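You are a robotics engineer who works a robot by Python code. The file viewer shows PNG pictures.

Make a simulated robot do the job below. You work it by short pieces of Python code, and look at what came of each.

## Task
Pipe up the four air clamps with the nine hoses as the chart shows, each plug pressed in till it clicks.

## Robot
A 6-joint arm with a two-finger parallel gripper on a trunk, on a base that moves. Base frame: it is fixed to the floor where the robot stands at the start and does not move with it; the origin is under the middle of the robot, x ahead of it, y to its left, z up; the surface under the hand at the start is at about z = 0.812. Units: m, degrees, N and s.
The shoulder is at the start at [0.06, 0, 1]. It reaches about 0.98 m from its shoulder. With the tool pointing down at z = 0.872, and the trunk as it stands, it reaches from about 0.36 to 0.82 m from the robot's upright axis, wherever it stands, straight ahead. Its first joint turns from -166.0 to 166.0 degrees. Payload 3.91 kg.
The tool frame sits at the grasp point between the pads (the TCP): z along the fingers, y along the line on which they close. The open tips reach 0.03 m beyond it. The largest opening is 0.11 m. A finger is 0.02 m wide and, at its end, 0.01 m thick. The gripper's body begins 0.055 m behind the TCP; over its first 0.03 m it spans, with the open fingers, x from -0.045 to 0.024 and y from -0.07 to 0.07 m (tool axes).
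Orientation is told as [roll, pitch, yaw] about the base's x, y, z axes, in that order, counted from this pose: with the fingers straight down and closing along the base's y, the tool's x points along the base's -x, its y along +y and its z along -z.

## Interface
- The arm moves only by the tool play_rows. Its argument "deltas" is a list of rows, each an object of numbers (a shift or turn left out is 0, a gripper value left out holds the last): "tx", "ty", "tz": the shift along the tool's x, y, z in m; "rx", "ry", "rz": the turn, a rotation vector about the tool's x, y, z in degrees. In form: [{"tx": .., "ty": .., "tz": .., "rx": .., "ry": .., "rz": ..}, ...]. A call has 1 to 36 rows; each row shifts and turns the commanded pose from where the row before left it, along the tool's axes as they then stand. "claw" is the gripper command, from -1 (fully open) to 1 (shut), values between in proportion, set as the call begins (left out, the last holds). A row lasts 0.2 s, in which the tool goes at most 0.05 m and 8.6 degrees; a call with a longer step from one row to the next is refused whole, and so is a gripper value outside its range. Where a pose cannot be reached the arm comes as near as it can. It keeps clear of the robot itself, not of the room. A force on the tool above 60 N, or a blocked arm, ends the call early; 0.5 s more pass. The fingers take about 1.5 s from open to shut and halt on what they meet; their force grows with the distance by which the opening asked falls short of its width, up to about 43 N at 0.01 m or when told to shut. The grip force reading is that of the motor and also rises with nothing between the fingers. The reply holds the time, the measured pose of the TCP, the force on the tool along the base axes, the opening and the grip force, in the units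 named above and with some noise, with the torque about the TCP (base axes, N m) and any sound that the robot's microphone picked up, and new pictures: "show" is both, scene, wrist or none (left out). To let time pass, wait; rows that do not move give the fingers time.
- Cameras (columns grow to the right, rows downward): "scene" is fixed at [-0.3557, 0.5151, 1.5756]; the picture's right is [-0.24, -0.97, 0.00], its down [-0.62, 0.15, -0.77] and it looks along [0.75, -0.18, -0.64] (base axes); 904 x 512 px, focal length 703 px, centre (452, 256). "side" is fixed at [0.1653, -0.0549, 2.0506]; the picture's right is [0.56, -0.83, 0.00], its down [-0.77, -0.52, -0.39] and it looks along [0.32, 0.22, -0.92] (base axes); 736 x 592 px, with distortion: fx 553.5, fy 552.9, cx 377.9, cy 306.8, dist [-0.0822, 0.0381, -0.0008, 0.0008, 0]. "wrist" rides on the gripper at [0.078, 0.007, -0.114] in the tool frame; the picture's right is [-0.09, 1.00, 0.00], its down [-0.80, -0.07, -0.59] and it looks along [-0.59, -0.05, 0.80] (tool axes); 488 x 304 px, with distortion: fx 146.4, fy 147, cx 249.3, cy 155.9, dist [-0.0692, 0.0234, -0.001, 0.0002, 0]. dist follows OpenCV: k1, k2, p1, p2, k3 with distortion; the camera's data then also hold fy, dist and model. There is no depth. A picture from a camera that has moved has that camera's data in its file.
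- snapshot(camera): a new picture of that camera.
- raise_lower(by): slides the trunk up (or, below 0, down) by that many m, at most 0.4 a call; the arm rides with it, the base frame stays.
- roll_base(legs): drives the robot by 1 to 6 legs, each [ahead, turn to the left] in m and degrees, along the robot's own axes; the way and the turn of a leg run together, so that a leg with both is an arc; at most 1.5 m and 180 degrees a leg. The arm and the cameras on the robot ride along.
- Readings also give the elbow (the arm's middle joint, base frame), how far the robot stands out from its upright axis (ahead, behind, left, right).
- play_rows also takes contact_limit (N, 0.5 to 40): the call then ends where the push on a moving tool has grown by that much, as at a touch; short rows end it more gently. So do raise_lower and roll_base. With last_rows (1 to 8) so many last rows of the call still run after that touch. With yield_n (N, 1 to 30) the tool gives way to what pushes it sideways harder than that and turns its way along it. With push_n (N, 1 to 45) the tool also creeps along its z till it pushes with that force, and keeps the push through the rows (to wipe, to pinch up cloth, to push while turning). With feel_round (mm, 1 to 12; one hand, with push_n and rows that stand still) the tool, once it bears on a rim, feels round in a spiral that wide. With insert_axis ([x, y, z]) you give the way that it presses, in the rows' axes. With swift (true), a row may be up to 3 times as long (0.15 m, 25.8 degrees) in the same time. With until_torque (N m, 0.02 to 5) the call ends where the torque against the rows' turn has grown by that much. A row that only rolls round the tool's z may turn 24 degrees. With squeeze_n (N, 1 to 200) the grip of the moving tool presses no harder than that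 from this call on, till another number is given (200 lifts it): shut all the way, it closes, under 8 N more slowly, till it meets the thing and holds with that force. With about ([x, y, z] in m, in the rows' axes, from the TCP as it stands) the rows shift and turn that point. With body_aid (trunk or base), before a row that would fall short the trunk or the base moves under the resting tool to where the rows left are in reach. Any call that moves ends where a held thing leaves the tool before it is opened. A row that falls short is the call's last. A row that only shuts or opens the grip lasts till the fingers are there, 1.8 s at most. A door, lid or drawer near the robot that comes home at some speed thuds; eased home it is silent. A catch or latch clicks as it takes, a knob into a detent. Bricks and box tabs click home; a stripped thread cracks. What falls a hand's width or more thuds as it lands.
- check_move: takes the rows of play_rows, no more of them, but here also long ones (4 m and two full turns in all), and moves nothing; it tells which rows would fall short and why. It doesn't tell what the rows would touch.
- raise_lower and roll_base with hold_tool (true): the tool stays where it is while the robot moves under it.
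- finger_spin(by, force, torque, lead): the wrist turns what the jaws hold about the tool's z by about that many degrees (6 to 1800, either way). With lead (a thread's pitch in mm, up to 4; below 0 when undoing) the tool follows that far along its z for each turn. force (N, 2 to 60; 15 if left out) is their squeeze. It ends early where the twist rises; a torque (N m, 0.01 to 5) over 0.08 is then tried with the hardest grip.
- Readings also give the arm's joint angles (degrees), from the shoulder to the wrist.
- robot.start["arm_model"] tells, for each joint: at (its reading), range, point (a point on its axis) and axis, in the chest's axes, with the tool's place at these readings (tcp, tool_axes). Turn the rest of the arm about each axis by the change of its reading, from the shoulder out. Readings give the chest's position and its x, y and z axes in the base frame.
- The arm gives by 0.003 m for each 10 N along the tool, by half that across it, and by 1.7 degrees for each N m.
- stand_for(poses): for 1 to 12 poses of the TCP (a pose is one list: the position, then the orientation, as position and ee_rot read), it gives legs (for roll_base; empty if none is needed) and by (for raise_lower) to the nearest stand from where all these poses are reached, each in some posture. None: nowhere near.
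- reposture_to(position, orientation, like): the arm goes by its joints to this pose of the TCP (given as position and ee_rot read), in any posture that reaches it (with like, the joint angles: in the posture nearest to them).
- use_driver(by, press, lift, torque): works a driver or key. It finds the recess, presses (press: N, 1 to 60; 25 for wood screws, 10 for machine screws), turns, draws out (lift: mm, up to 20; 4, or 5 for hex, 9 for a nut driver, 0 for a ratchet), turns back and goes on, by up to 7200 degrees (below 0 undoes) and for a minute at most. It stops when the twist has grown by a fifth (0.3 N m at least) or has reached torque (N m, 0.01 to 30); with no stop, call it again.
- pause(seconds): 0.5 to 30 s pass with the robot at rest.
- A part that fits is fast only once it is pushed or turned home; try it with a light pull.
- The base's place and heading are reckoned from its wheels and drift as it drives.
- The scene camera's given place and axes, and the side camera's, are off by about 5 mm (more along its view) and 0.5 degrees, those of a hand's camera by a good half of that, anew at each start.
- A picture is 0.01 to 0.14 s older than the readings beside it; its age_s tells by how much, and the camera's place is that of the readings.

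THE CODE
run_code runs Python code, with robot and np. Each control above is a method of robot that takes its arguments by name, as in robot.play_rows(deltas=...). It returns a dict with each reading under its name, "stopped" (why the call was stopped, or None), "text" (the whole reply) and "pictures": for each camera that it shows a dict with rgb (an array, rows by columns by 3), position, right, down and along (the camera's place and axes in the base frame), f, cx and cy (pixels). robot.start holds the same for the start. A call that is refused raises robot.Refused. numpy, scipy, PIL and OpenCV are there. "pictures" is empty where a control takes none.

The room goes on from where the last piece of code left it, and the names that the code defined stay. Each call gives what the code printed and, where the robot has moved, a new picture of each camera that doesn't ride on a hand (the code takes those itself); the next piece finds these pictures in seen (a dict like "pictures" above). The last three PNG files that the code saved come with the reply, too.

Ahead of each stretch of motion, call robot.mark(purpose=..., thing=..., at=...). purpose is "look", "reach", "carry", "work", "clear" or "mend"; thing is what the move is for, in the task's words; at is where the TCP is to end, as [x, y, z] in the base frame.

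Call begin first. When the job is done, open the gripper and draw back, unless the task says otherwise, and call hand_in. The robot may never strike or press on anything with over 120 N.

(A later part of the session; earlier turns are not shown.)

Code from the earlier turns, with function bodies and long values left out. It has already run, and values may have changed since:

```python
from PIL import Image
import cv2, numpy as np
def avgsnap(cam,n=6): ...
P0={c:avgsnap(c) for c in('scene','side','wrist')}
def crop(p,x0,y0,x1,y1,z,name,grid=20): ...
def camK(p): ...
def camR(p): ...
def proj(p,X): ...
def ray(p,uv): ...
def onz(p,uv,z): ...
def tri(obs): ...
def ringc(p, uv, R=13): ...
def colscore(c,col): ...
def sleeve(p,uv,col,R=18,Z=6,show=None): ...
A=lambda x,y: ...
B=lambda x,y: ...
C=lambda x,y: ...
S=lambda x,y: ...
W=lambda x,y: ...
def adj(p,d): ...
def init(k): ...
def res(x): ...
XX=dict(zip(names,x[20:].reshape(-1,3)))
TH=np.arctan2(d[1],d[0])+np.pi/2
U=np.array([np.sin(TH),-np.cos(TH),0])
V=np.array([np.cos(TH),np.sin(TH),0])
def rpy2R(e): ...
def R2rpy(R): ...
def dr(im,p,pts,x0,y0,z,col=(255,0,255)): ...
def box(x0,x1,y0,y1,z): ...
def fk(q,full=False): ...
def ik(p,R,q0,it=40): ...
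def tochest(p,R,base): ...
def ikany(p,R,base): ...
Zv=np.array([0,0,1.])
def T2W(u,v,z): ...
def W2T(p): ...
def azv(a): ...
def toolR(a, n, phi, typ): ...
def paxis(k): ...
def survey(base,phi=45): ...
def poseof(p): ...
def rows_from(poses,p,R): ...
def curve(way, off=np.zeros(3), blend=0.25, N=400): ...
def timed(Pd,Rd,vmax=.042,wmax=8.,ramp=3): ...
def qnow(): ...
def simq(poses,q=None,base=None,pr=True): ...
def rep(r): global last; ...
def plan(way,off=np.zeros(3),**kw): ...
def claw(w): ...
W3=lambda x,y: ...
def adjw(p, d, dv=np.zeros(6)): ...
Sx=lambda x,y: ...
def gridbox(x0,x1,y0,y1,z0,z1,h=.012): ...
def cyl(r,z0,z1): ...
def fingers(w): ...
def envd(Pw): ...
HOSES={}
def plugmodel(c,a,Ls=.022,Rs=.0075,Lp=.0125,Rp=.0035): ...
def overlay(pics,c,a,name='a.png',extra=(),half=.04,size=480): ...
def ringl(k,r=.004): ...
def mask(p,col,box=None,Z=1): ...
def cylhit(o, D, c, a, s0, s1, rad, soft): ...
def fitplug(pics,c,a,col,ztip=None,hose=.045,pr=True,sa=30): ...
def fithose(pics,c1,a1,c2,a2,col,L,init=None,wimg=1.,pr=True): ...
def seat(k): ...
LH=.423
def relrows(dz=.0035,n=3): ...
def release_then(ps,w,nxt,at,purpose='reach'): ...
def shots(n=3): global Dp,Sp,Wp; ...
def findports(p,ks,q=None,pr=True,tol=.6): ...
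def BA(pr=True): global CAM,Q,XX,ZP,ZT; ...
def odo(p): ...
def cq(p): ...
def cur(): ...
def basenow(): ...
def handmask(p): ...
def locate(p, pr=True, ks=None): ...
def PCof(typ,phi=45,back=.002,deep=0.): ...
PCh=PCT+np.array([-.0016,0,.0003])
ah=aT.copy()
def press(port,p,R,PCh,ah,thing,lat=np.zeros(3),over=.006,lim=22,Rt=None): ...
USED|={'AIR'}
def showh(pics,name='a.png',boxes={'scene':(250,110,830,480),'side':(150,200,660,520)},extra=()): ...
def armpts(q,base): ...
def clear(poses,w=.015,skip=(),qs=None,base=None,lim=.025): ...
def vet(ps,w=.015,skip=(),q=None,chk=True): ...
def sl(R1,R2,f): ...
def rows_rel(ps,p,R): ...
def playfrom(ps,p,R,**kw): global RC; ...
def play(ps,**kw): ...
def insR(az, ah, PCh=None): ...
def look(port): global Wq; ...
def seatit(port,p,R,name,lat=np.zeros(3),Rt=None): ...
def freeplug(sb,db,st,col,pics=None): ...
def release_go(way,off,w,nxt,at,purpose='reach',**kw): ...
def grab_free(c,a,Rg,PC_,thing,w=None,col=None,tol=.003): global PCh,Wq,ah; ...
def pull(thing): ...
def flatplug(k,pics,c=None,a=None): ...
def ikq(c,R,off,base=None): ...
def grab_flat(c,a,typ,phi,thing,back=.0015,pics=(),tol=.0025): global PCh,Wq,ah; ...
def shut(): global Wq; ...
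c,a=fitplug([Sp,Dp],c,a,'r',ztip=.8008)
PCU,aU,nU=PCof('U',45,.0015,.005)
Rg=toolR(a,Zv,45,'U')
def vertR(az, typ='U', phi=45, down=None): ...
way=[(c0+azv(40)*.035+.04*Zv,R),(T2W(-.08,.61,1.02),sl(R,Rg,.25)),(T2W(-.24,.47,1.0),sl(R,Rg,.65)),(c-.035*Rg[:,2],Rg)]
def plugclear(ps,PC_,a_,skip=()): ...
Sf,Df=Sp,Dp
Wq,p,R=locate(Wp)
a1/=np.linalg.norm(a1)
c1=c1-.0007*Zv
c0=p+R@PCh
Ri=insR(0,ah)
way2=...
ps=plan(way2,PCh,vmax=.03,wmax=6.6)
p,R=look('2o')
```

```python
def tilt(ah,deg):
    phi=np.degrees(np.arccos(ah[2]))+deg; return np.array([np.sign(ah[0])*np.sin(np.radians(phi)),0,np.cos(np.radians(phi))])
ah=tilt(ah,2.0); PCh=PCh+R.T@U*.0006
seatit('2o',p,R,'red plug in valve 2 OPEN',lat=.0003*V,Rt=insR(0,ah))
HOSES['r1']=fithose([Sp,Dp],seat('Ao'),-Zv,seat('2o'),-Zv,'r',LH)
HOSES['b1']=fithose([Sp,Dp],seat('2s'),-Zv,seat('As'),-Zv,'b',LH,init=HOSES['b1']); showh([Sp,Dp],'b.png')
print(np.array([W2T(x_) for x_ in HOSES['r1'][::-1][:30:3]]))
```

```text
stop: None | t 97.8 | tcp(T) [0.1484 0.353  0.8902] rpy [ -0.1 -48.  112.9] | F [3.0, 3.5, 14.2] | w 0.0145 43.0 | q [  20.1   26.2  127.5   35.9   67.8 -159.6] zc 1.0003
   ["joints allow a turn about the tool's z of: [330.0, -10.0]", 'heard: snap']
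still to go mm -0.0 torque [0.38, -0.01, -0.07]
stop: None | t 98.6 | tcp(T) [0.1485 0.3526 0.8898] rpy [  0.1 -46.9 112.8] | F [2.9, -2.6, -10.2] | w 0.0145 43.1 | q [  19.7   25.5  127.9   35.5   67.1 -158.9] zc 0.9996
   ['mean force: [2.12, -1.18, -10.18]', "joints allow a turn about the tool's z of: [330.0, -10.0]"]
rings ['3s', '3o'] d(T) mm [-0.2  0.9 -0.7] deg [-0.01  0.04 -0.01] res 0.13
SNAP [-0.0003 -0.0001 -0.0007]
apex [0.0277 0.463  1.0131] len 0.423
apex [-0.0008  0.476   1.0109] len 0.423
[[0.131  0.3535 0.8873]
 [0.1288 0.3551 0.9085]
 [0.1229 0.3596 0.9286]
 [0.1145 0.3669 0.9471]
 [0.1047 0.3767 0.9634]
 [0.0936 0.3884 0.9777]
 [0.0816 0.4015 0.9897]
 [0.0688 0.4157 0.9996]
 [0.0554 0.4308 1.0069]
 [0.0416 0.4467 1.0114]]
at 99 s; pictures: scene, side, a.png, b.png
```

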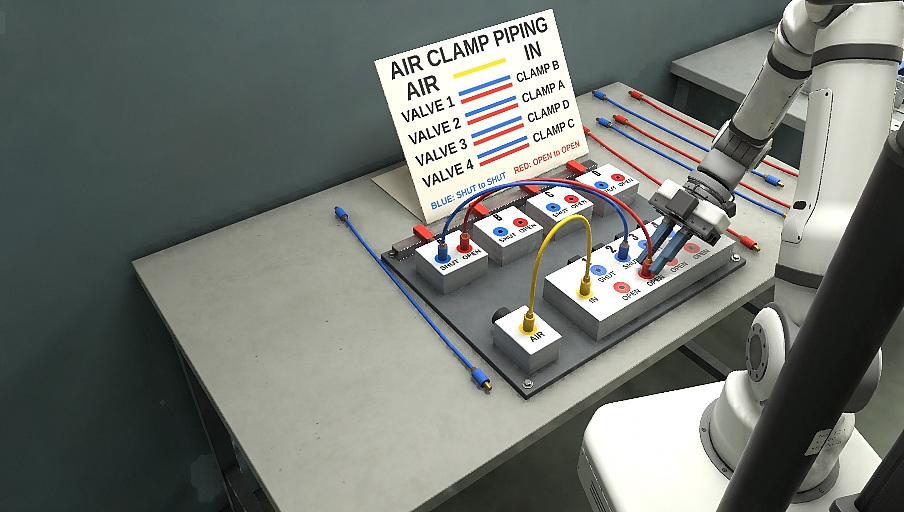

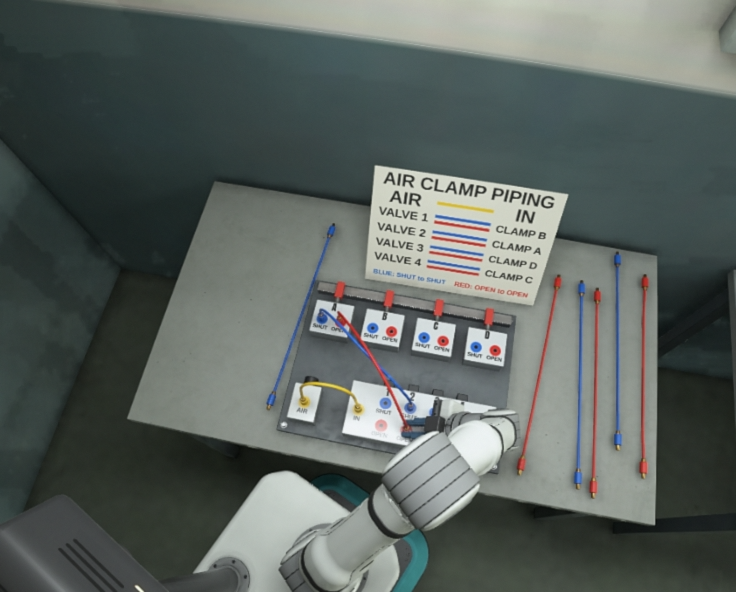

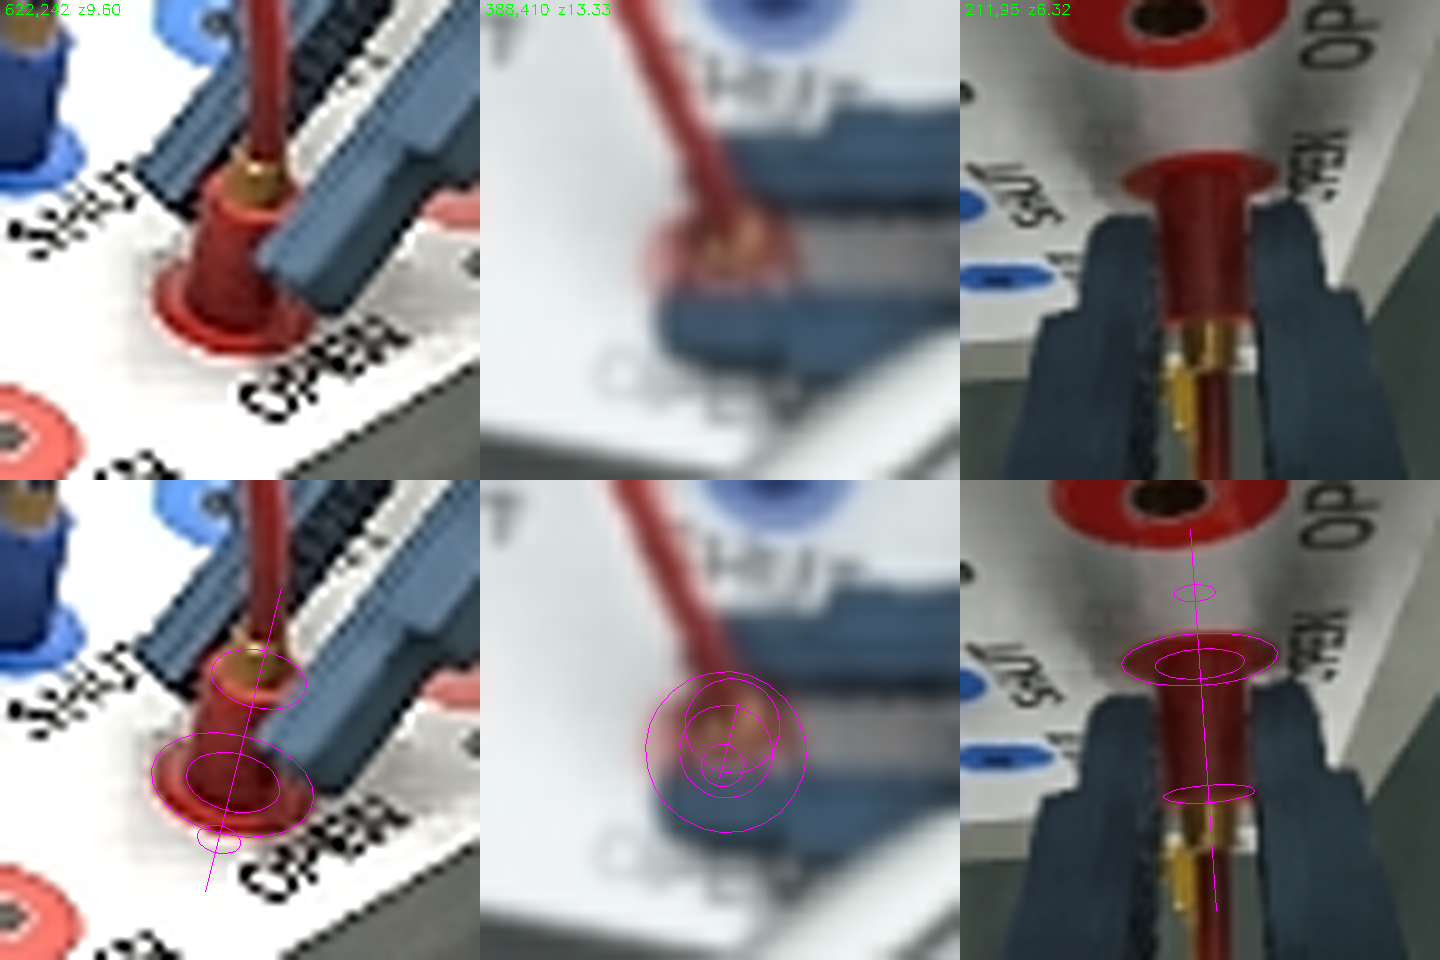

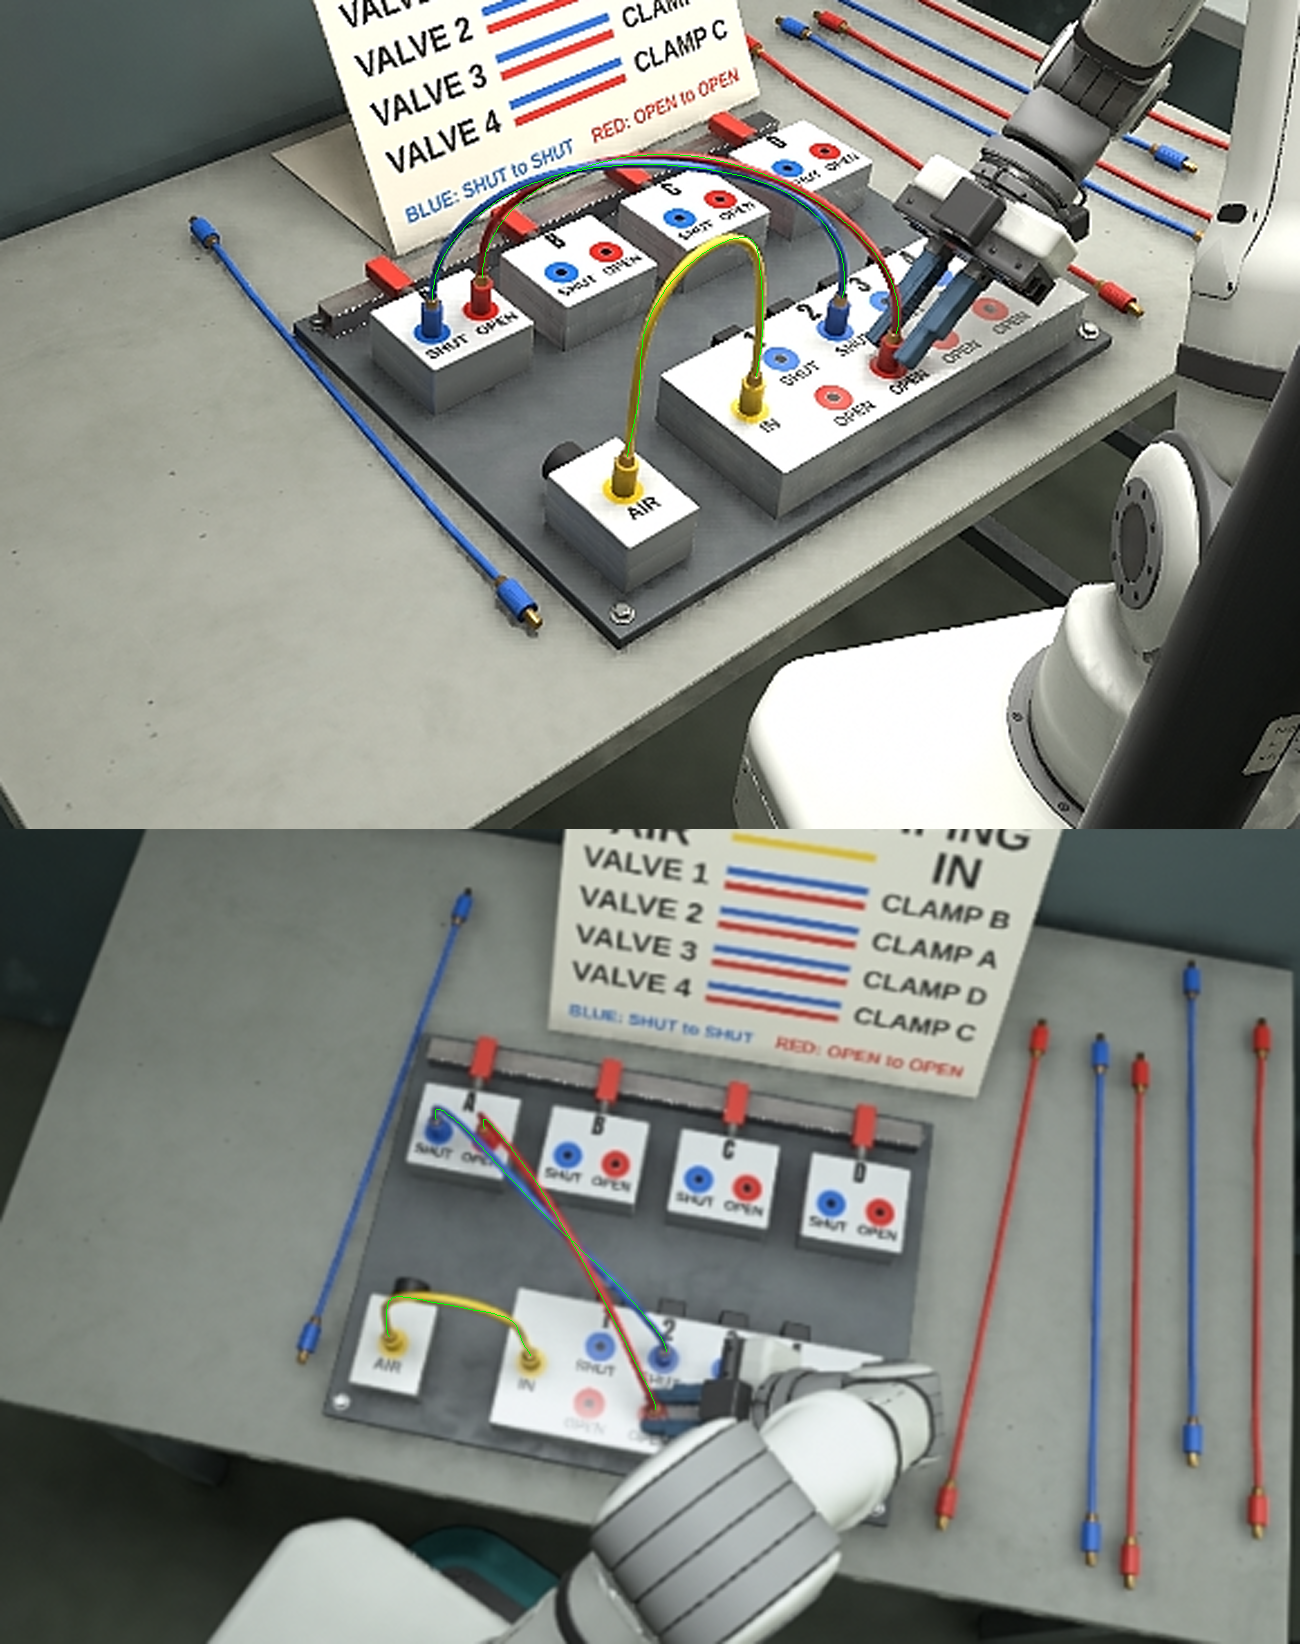

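```python
def gam(p,g=.5): 
    q=dict(p); q['rgb']=(255*(p['rgb']/255.)**g).astype(np.uint8); return q
D8=avgsnap('side',8)
im=crop(gam(P0['side'],.5),100,400,736,592,2.6,None,40); im2=crop(gam(D8,.5),100,400,736,592,2.6,None,40)
for i_ in(im,im2):
  for u_ in np.arange(-.6,1.11,.1): dr(i_,cq(D8),[T2W(u_,v_,0) for v_ in np.linspace(-.1,.5,10)],100,400,2.6,(255,255,0) if abs(u_)<.01 or abs(u_-.5)<.01 else (0,120,255))
  for v_ in np.arange(-.1,.51,.1): dr(i_,cq(D8),[T2W(u_,v_,0) for u_ in np.linspace(-.6,1.1,20)],100,400,2.6,(255,255,0) if abs(v_-.3)<.01 else (0,120,255))
Image.fromarray(np.vstack([crop(gam(P0['side'],.5),100,400,736,592,2.6,None,40),im,im2])).save('a.png')
crop(gam(P0['scene'],.55),560,0,904,512,2.5,'b.png',40)
```

```text
at 99 s; pictures: a.png, b.png
```

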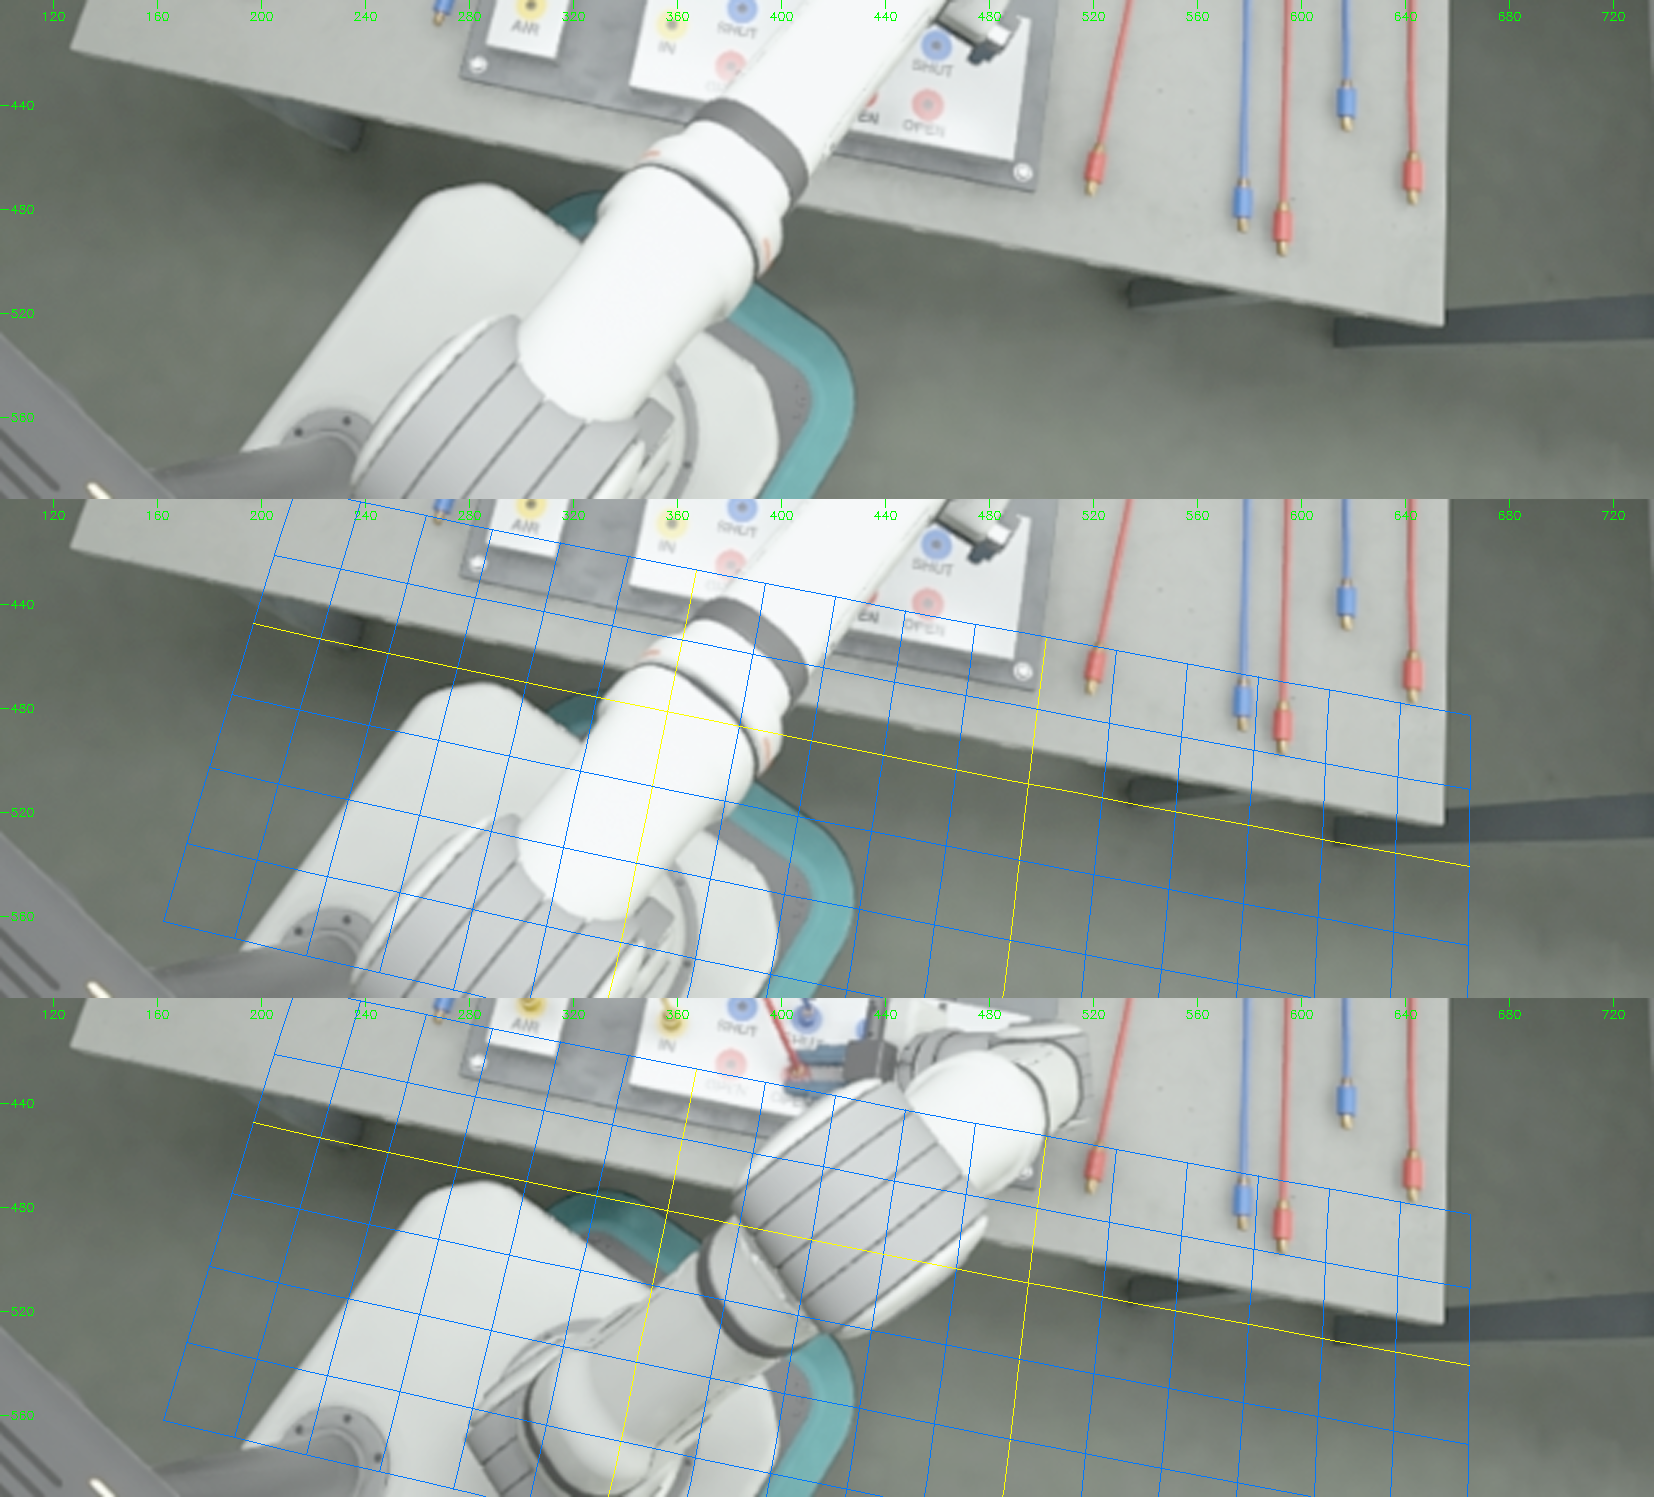

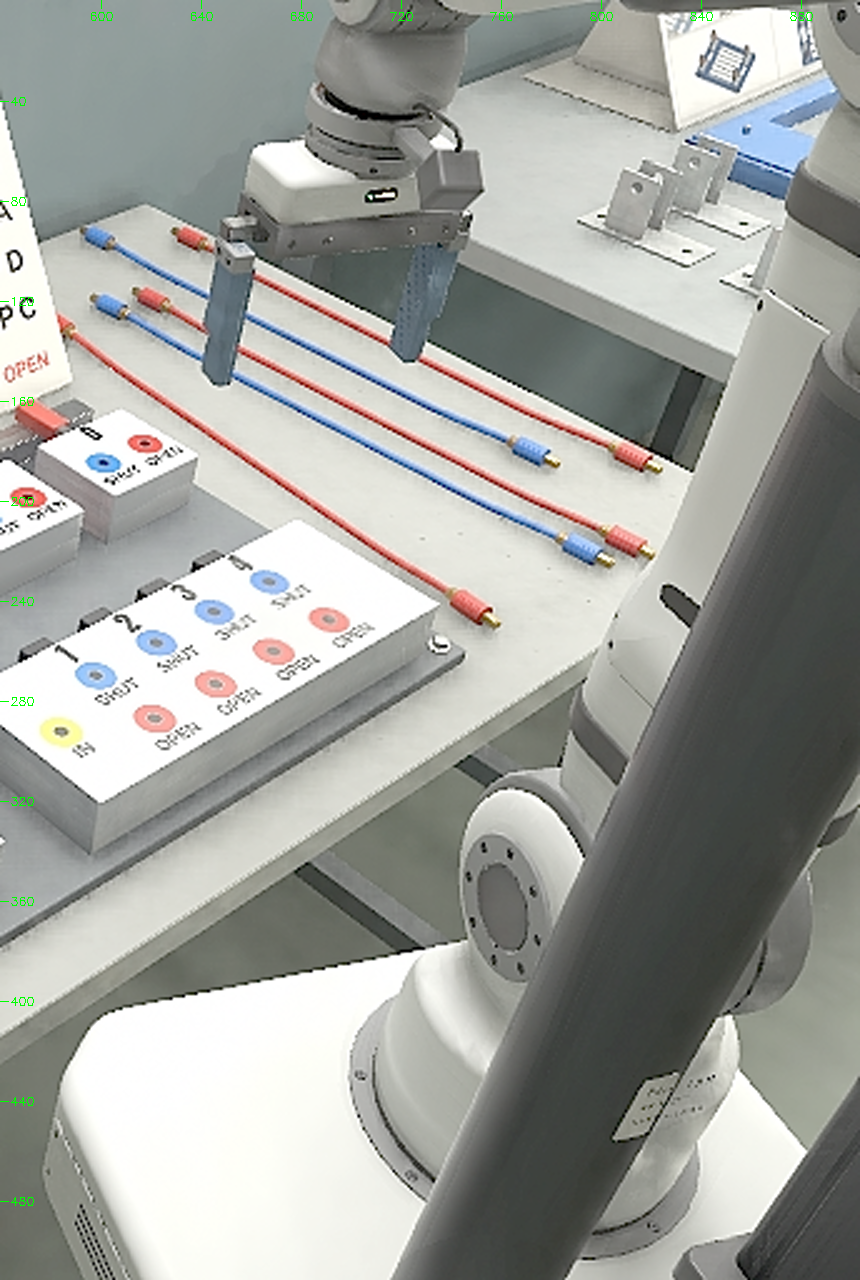

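```python
def stand(us,vs,hT=180,zc=1.0):
    ax=T2W(us,vs,0)-.06*azv(hT); return (ax[0],ax[1],hT+np.degrees(TH)-90,zc)
B2=stand(.40,.015); print(B2)
for port in('1s','1o'):
  for typ in 'TU':
    for phi in(45,55):
      for az in(-120,-105,-90):
        PC_,_,_=PCof(typ,phi,.001,.005); R_=toolR(-Zv,azv(az),phi,typ); print(port,typ,phi,az,ikq(seat(port),R_,PC_,B2),end=' '); clear([(seat(port)+h*Zv-R_@PC_,R_) for h in(0,.012,.024)],.028,lim=.012)
PC_,_,_=PCof('T',50,.001,0)
for k in('r2f','b3f','r3f','b4f','r4f'): print(k,ikq(XX[k],toolR(paxis(k),Zv,50,'T'),PC_,B2))
for k in('Bo','Cs','Co','Ds','Do'): print(k,[ikq(seat(k),toolR(-Zv,azv(az),50,'T'),PC_,B2) for az in(30,50,70,90)])
for k,azs in(('4s',(0,-45)),('4o',(0,-45)),('3s',(-90,)),('3o',(-90,-115))):
    for typ in 'TU': print(k,typ,[ikq(seat(k),toolR(-Zv,azv(az),50,typ),PC_,B2) for az in azs])
for typ in 'TU': print(typ,ikq(T2W(.45,.34,.815),vertR(-35,typ,50,30),PC_,B2),ikq(T2W(-.17,.40,.82),vertR(-135,typ,50,55),PC_,B2))
```

```text
(np.float64(0.19249437687315232), np.float64(-0.41805611450165014), np.float64(112.85607759684387), 1.0)
1s T 45 -120 (array([ 32.,  31., 115., -62.,  53., -43.]), 32) clear {'fing': (0.0032, 'valve', 0)} hoses {('y', 'body'): (-0.001, 0), ('y', 'fing'): (0.003, 0)}
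1s T 45 -105 (array([ 32.,  28., 123., -76.,  44., -43.]), 24) clear {'fing': (0.0032, 'valve', 0)} hoses {('y', 'body'): (0.0, 0), ('r1', 'body'): (0.009, 0)}
1s T 45 -90 (array([ 35.,  24., 130., -95.,  36., -38.]), 17) clear {'fing': (0.0032, 'valve', 0)} hoses {('y', 'body'): (0.01, 0), ('r1', 'body'): (0.0, 0), ('r1', 'fing'): (0.006, 2)}
1s T 55 -120 (array([ 28.,  35., 116., -70.,  61., -34.]), 31) clear {'body': (0.025, 'valve', 0), 'fing': (0.0021, 'valve', 0)} hoses {('y', 'body'): (-0.002, 2), ('y', 'fing'): (0.002, 0)}
1s T 55 -105 (array([ 29.,  31., 124., -86.,  53., -30.]), 23) clear {'body': (0.0254, 'valve', 0), 'fing': (0.0021, 'valve', 0)} hoses {('y', 'body'): (0.007, 0)}
1s T 55 -90 (array([  32.,   28.,  132., -107.,   47.,  -24.]), 15) clear {'body': (0.0278, 'valve', 0), 'fing': (0.0021, 'valve', 0)} hoses {('r1', 'body'): (0.007, 0), ('r1', 'fing'): (0.01, 2)}
1s U 45 -120 (array([ 32.,  31., 115., -62.,  53., 137.]), 32) clear {'fing': (0.0032, 'valve', 0)} hoses {('y', 'body'): (-0.001, 0), ('y', 'fing'): (0.003, 0)}
1s U 45 -105 (array([ 32.,  28., 123., -76.,  44., 138.]), 24) clear {'fing': (0.0032, 'valve', 0)} hoses {('y', 'body'): (0.0, 0), ('r1', 'body'): (0.009, 0)}
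1s U 45 -90 (array([ 35.,  24., 130., -95.,  36., 142.]), 17) clear {'fing': (0.0032, 'valve', 0)} hoses {('y', 'body'): (0.01, 0), ('r1', 'body'): (0.0, 0), ('r1', 'fing'): (0.006, 2)}
1s U 55 -120 (array([ 28.,  35., 116., -70.,  61., 146.]), 26) clear {'body': (0.0393, 'valve', 0), 'fing': (0.0021, 'valve', 0)} hoses {('y', 'body'): (-0.002, 2), ('y', 'fing'): (0.002, 0)}
1s U 55 -105 (array([ 29.,  31., 124., -86.,  53., 150.]), 22) clear {'body': (0.0393, 'valve', 0), 'fing': (0.0021, 'valve', 0)} hoses {('y', 'body'): (0.007, 0)}
1s U 55 -90 (array([  32.,   28.,  132., -107.,   47.,  156.]), 15) clear {'body': (0.0393, 'valve', 0), 'fing': (0.0021, 'valve', 0)} hoses {('r1', 'body'): (0.007, 0), ('r1', 'fing'): (0.01, 2)}
1o T 45 -120 (array([ 26.,  29., 120., -60.,  54., -39.]), 27) clear {'fing': (0.0032, 'valve', 0)} hoses {}
1o T 45 -105 (array([ 27.,  25., 127., -74.,  46., -38.]), 20) clear {'fing': (0.0032, 'valve', 0)} hoses {}
1o T 45 -90 (array([ 29.,  22., 134., -92.,  38., -35.]), 13) clear {'fing': (0.0032, 'valve', 0)} hoses {}
1o T 55 -120 (array([ 23.,  33., 120., -67.,  62., -31.]), 27) clear {'fing': (0.0021, 'valve', 0)} hoses {}
1o T 55 -105 (array([ 23.,  29., 128., -82.,  55., -27.]), 19) clear {'fing': (0.0021, 'valve', 0)} hoses {}
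1o T 55 -90 (array([  25.,   26.,  136., -102.,   49.,  -21.]), 11) clear {'fing': (0.0021, 'valve', 0)} hoses {}
1o U 45 -120 (array([ 26.,  29., 120., -60.,  54., 141.]), 27) clear {'fing': (0.0032, 'valve', 0)} hoses {}
1o U 45 -105 (array([ 26.,  25., 127., -74.,  46., 142.]), 20) clear {'fing': (0.0032, 'valve', 0)} hoses {}
1o U 45 -90 (array([ 29.,  22., 134., -92.,  38., 145.]), 13) clear {'fing': (0.0032, 'valve', 0)} hoses {}
1o U 55 -120 (array([ 23.,  33., 120., -67.,  62., 149.]), 23) clear {'fing': (0.0021, 'valve', 0)} hoses {}
1o U 55 -105 (array([ 23.,  29., 128., -82.,  55., 153.]), 19) clear {'fing': (0.0021, 'valve', 0)} hoses {}
1o U 55 -90 (array([  25.,   26.,  136., -102.,   49.,  159.]), 11) clear {'fing': (0.0021, 'valve', 0)} hoses {}
r2f (array([ 92.,  52.,  81., -19.,   7.,  22.]), 66)
b3f (array([100.,  53.,  80.,  45.,  11., -54.]), 64)
r3f (array([103.,  52.,  82.,  53.,  12., -64.]), 61)
b4f (array([105.,  73.,  37.,  20.,  33., -30.]), 35)
r4f (array([111.,  66.,  52.,  30.,  27., -44.]), 50)
Bo [(array([74., 55., 71., 50., 77., 54.]), 38), (array([72., 64., 50., 41., 96., 51.]), 19), (array([ 69.,  89.,  -1.,  38., 127.,  55.]), -99), (array([ 65.,  85.,   7.,  23., 132.,  32.]), -99)]
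Cs [(array([80., 52., 76., 47., 79., 49.]), 36), (array([78., 61., 58., 37., 96., 44.]), 19), (array([ 74.,  70.,  38.,  29., 113.,  37.]), 2), (array([ 70.,  83.,  13.,  20., 131.,  26.]), -99)]
Co [(array([84., 51., 77., 45., 81., 46.]), 34), (array([81., 59., 61., 35., 96., 41.]), 19), (array([ 78.,  67.,  44.,  26., 111.,  32.]), 4), (array([ 73.,  77.,  25.,  16., 126.,  21.]), -11)]
Ds [(array([91., 51., 78., 41., 84., 42.]), 31), (array([87., 58., 64., 32., 98., 36.]), 17), (array([ 83.,  64.,  50.,  22., 111.,  26.]), 4), (array([ 79.,  69.,  40.,  10., 120.,  12.]), -5)]
Do [(array([95., 51., 78., 39., 86., 40.]), 29), (array([ 91.,  58.,  64.,  29., 100.,  33.]), 15), (array([ 87.,  64.,  52.,  19., 111.,  22.]), 4), (array([ 82.,  67.,  44.,   7., 118.,   8.]), -3)]
4s T [(array([ 93.,  26., 131.,  69.,  55.,  29.]), 16), (array([ 83.,  17., 152., 134.,  41.,  11.]), -5)]
4s U [(array([  93.,   26.,  131.,   69.,   55., -151.]), 16), (array([  83.,   16.,  152.,  134.,   41., -169.]), -5)]
4o T [(array([ 94.,  22., 139.,  72.,  54.,  23.]), 8), (array([ 81.,  13., 159., 139.,  44.,   6.]), -12)]
4o U [(array([  93.,   22.,  139.,   72.,   54., -156.]), 8), (array([  81.,   13.,  159.,  139.,   44., -174.]), -12)]
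3s T [(array([  44.,   19.,  146., -122.,   41.,  -17.]), 1)]
3s U [(array([  44.,   19.,  146., -122.,   40.,  163.]), 1)]
3o T [(array([  36.,   17.,  151., -117.,   44.,  -14.]), -4), (array([ 31.,  22., 139., -80.,  51., -24.]), 8)]
3o U [(array([  37.,   17.,  151., -117.,   43.,  166.]), -4), (array([ 31.,  22., 139., -80.,  51., 155.]), 8)]
T (array([ 93.,  18., 137., -17.,  31., 137.]), 10) (array([ 29.,  57.,  60., -16.,  67., -67.]), 48)
U (array([ 93.,  18., 137., -17.,  31., -43.]), 10) (array([ 29.,  57.,  60., -16.,  67., 113.]), 48)
at 99 s; pictures: none, as the robot has not moved
```

```python
c,a=flatplug('b2f',[Sp,Dp]); overlay([Sp,Dp],c,a)
phi=50; PCU,aU,nU=PCof('U',phi,.001,0); Rg=toolR(a,Zv,phi,'U'); p,R=cur(); c0=p+R@PCU
print(ikq(c,Rg,PCU))
way=[(c0+.04*U+.04*Zv,R),(T2W(.18,.46,1.0),sl(R,Rg,.25)),(T2W(.04,.65,1.01),sl(R,Rg,.5)),(T2W(-.145,.74,.95),sl(R,Rg,.85)),(c+.035*Zv-.005*a,Rg)]
qq=vet(plan(way,PCU),.034); print(np.round(qq[::2]))
Ri=toolR(-Zv,azv(30),phi,'U')
way2=[(c+.09*Zv-.04*V,sl(Rg,Ri,.12)),(T2W(-.125,.68,1.0),sl(Rg,Ri,.4)),(T2W(-.02,.605,1.0),sl(Rg,Ri,.8)),(seat('Bs')+.06*Zv,Ri),(seat('Bs'),Ri)]
ps2=timed(*curve([(c,Rg)]+way2,PCU),vmax=.03,wmax=6.5); q2=vet(ps2,q=qq[-1]); plugclear(ps2,PCU,aU); print(np.round(q2[::2]))
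```

```text
plug [-0.1484  0.8314  0.8082] az 84.4 down -0.5 lowest 0.8008 cost 6.5
(array([ -39.,   55.,   76.,  -51.,   18., -113.]), 59)
n 22 q end [ -40.   51.   77.  -46.   20. -118.] min [ -40.   17.   77.  -46.   20. -159.] max [  22.   51.  127.   35.   75. -118.] step [5. 5. 4. 9. 6. 5.] margin 13 err 0.0
clear {'fing': (0.0116, 'valve', 0)} hoses {('b1', 'fing'): (0.018, 0), ('r1', 'fing'): (0.013, 0)}
every row is in reach
[[  21.   25.  127.   35.   68. -159.]
 [  22.   22.  121.   31.   75. -156.]
 [  15.   18.  112.   28.   75. -157.]
 [   7.   17.  105.   26.   72. -157.]
 [  -2.   19.  100.   25.   66. -154.]
 [ -11.   22.   93.   21.   61. -151.]
 [ -20.   26.   89.   14.   53. -148.]
 [ -29.   28.   89.    4.   42. -144.]
 [ -38.   33.   87.  -13.   33. -135.]
 [ -40.   42.   83.  -29.   25. -128.]
 [ -40.   50.   78.  -43.   20. -120.]]
n 23 q end [  -9.   48.   84.   34.   88. -148.] min [ -39.   32.   76.  -48.   19. -148.] max [  -9.   54.   84.   34.   91. -116.] step [3. 3. 2. 9. 6. 8.] margin 24 err 0.0
clear {'cam': (0.0281, 'C', 22), 'fing': (0.0026, 'B', 22)} hoses {}
[[ -39.   54.   76.  -48.   19. -116.]
 [ -39.   49.   77.  -31.   24. -129.]
 [ -39.   44.   77.  -16.   33. -139.]
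 [ -37.   38.   78.   -5.   43. -144.]
 [ -35.   33.   79.    4.   55. -145.]
 [ -31.   32.   78.   11.   65. -146.]
 [ -25.   32.   78.   18.   74. -146.]
 [ -20.   34.   78.   23.   82. -145.]
 [ -15.   37.   79.   28.   89. -144.]
 [ -11.   41.   82.   32.   91. -144.]
 [  -9.   46.   84.   34.   89. -146.]
 [  -9.   48.   84.   34.   88. -148.]]
at 99 s; pictures: scene, side, a.png
```

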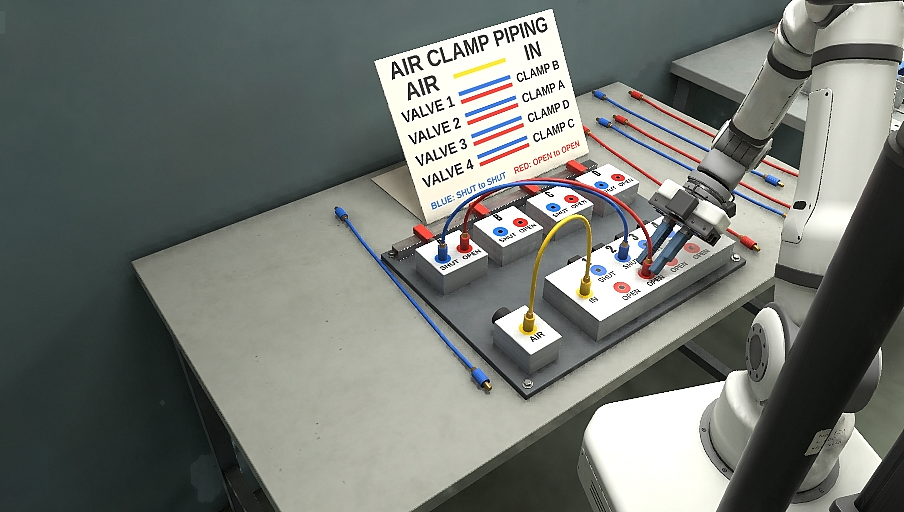

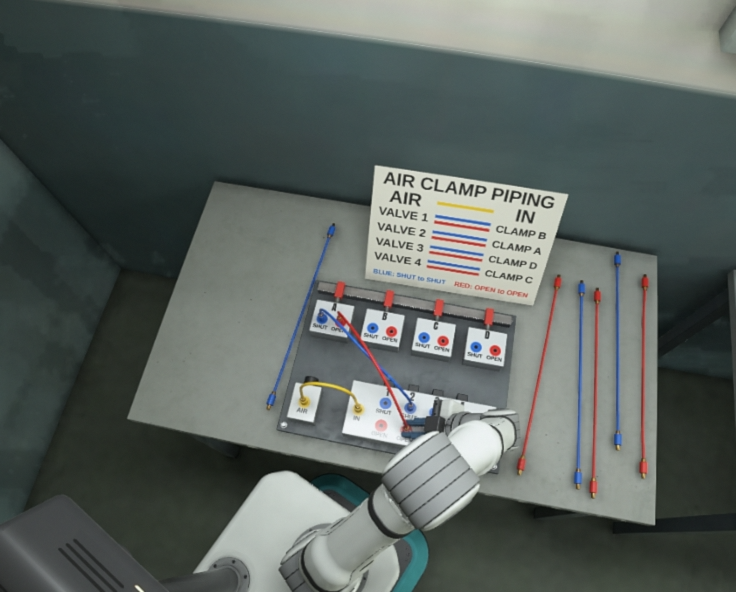

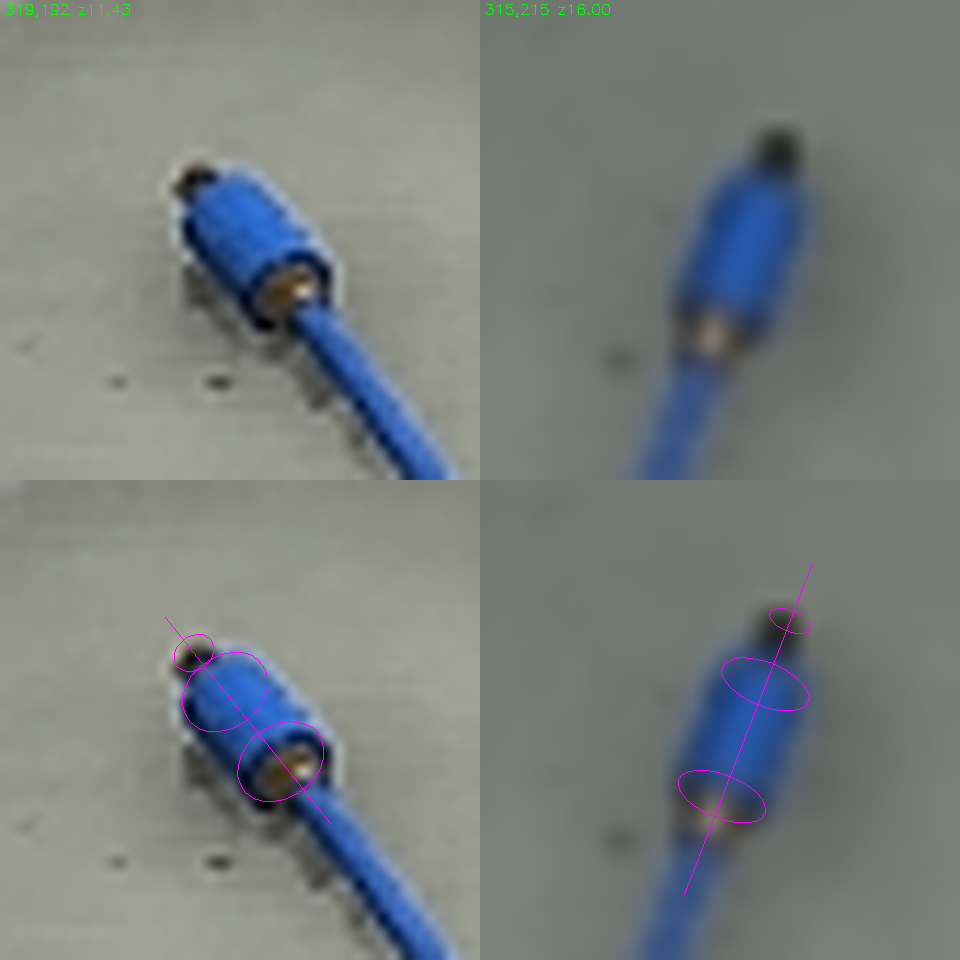

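```python
Sf,Df=Sp,Dp; COL='b'
release_go(way,PCU,.032,'blue hose for clamp B, first plug',c-Rg@PCU)
shots(); Wq,p,R=locate(Wp)
c1,a1=fitplug([Wq],c,a,'b',ztip=.8008,sa=2,hose=.035); overlay([Sp,Sf,Wq],c1,a1); crop(Wp,0,0,488,304,3,'b.png')
print(W2T(c1-(p+R@PCU)))
```

```text
stop: None | t 104.2 | tcp(T) [-0.1512  0.807   0.8671] rpy [  -0.4   40.1 -163.1] | F [-0.2, 1.2, -0.1] | w 0.0317 0.0 | q [ -39.7   50.9   77.3  -46.4   19.6 -117.5] zc 0.9995
   ["joints allow a turn about the tool's z of: [290.0, -50.0]"]
no rings
plug [-0.1472  0.8307  0.8084] az 84.5 down -0.0 lowest 0.8009 cost 5.8
[ 0.0024  0.0055 -0.0357]
at 104 s; pictures: scene, side, a.png, b.png
```

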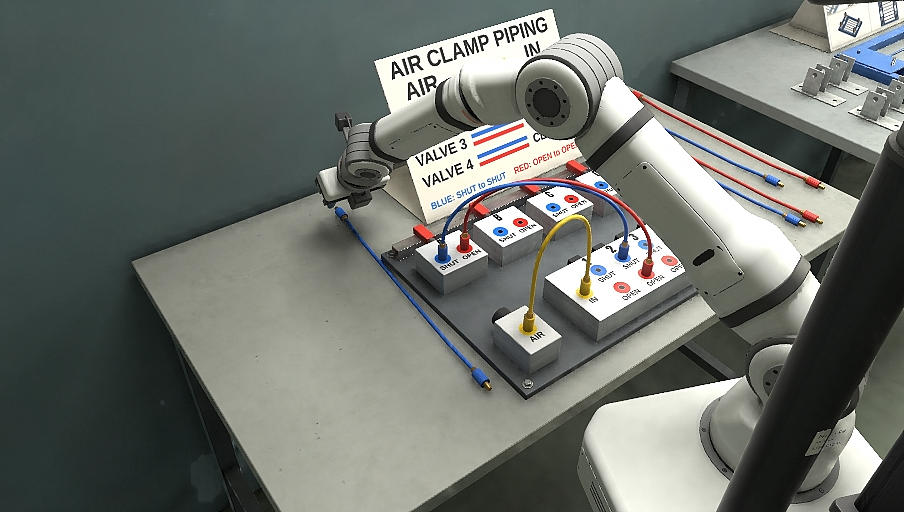

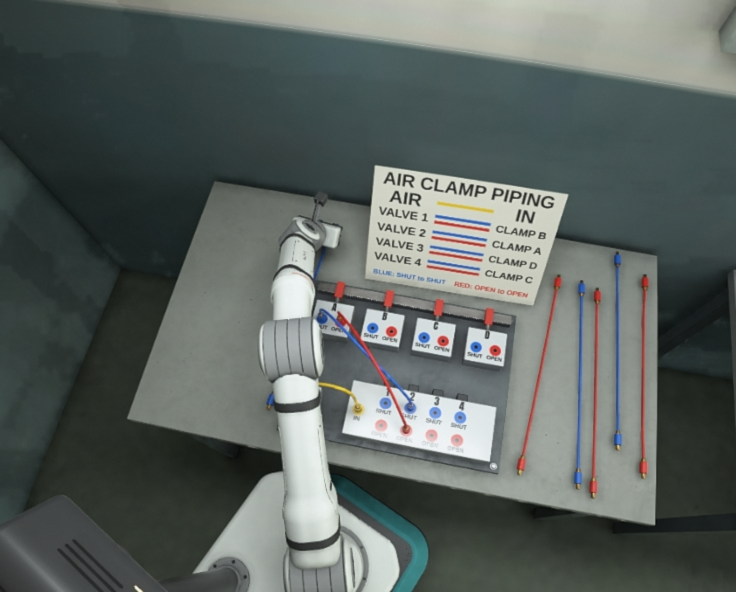

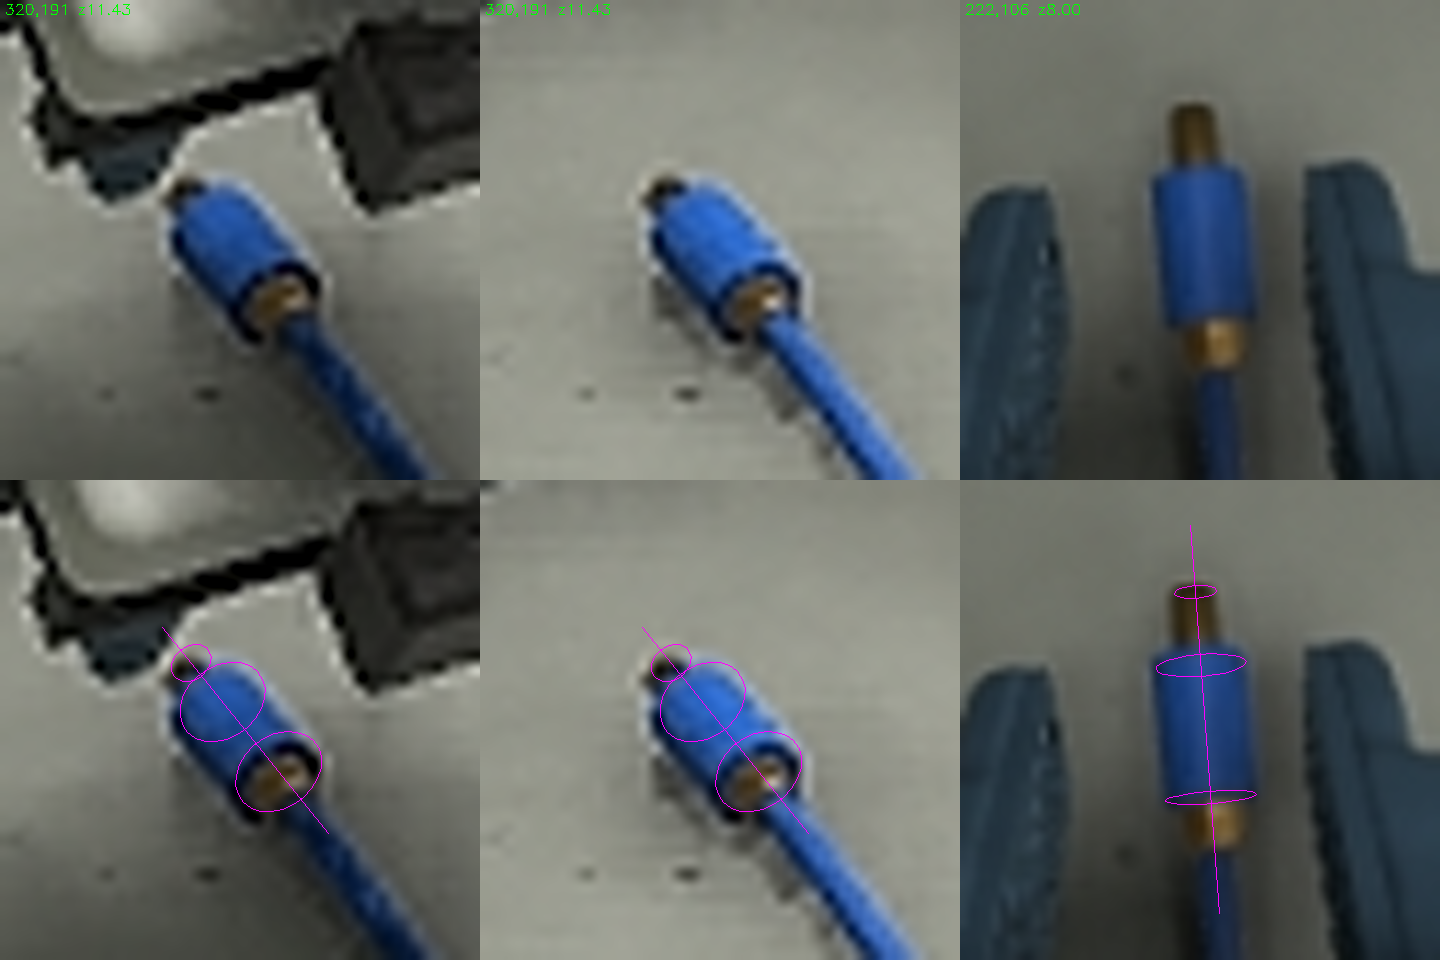

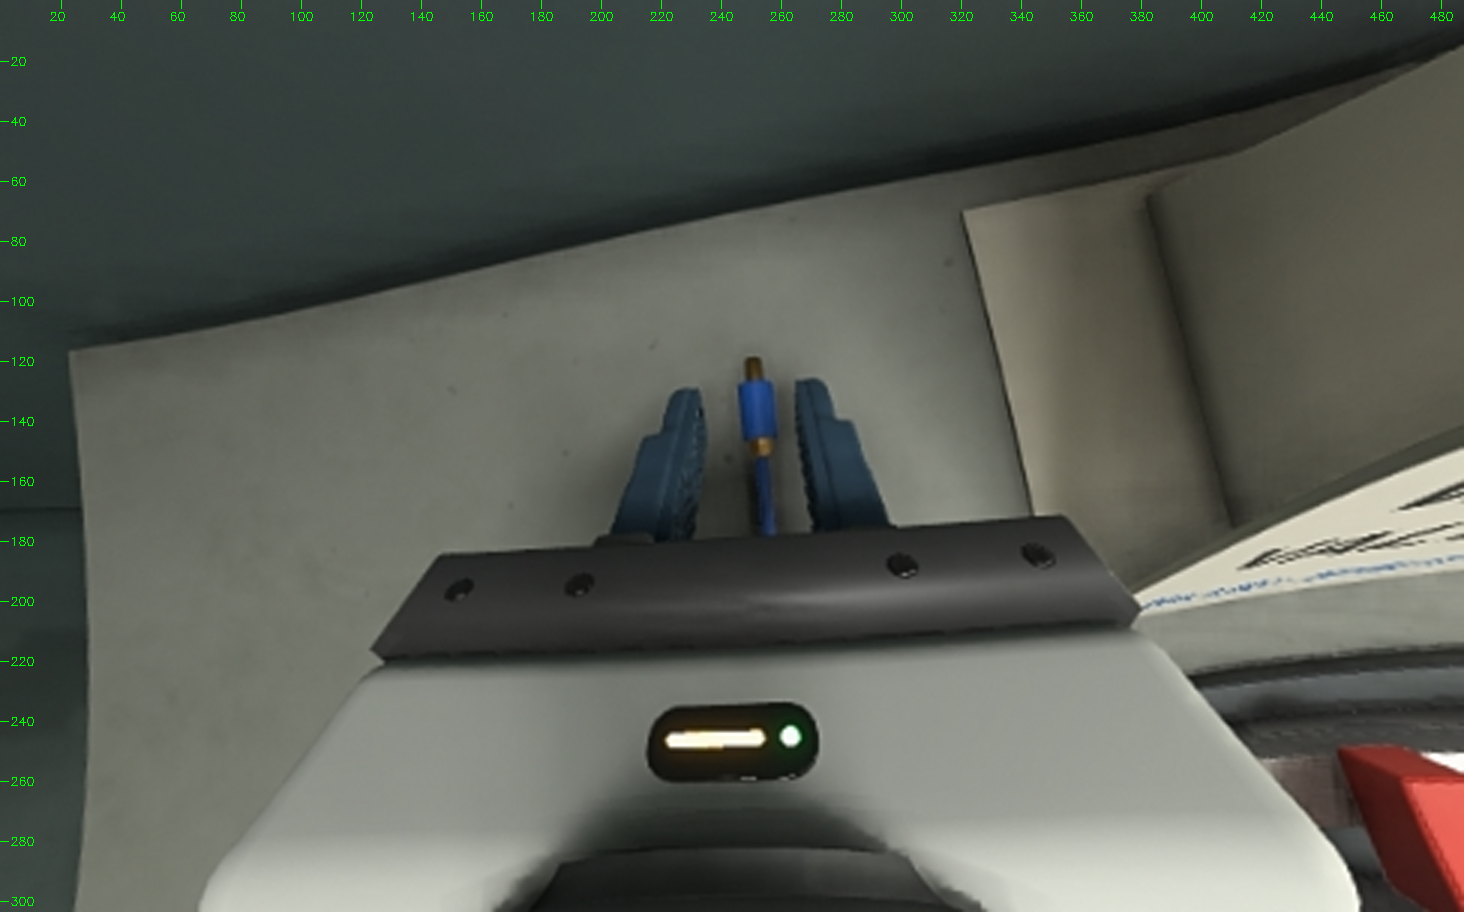

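```python
import inspect
print(cur(), c1,a1,COL,USED)
```

```text
(array([0.6849, 0.4528, 0.8671]), array([[ 0.7322,  0.2958,  0.6135],
       [ 0.2228, -0.9552,  0.1947],
       [ 0.6436, -0.0058, -0.7653]])) [0.7083 0.4583 0.8084] [0.9544 0.2986 0.0008] b {'2s', 'Ao', 'IN', 'As', 'AIR', '2o'}
at 104 s; pictures: none, as the robot has not moved
```

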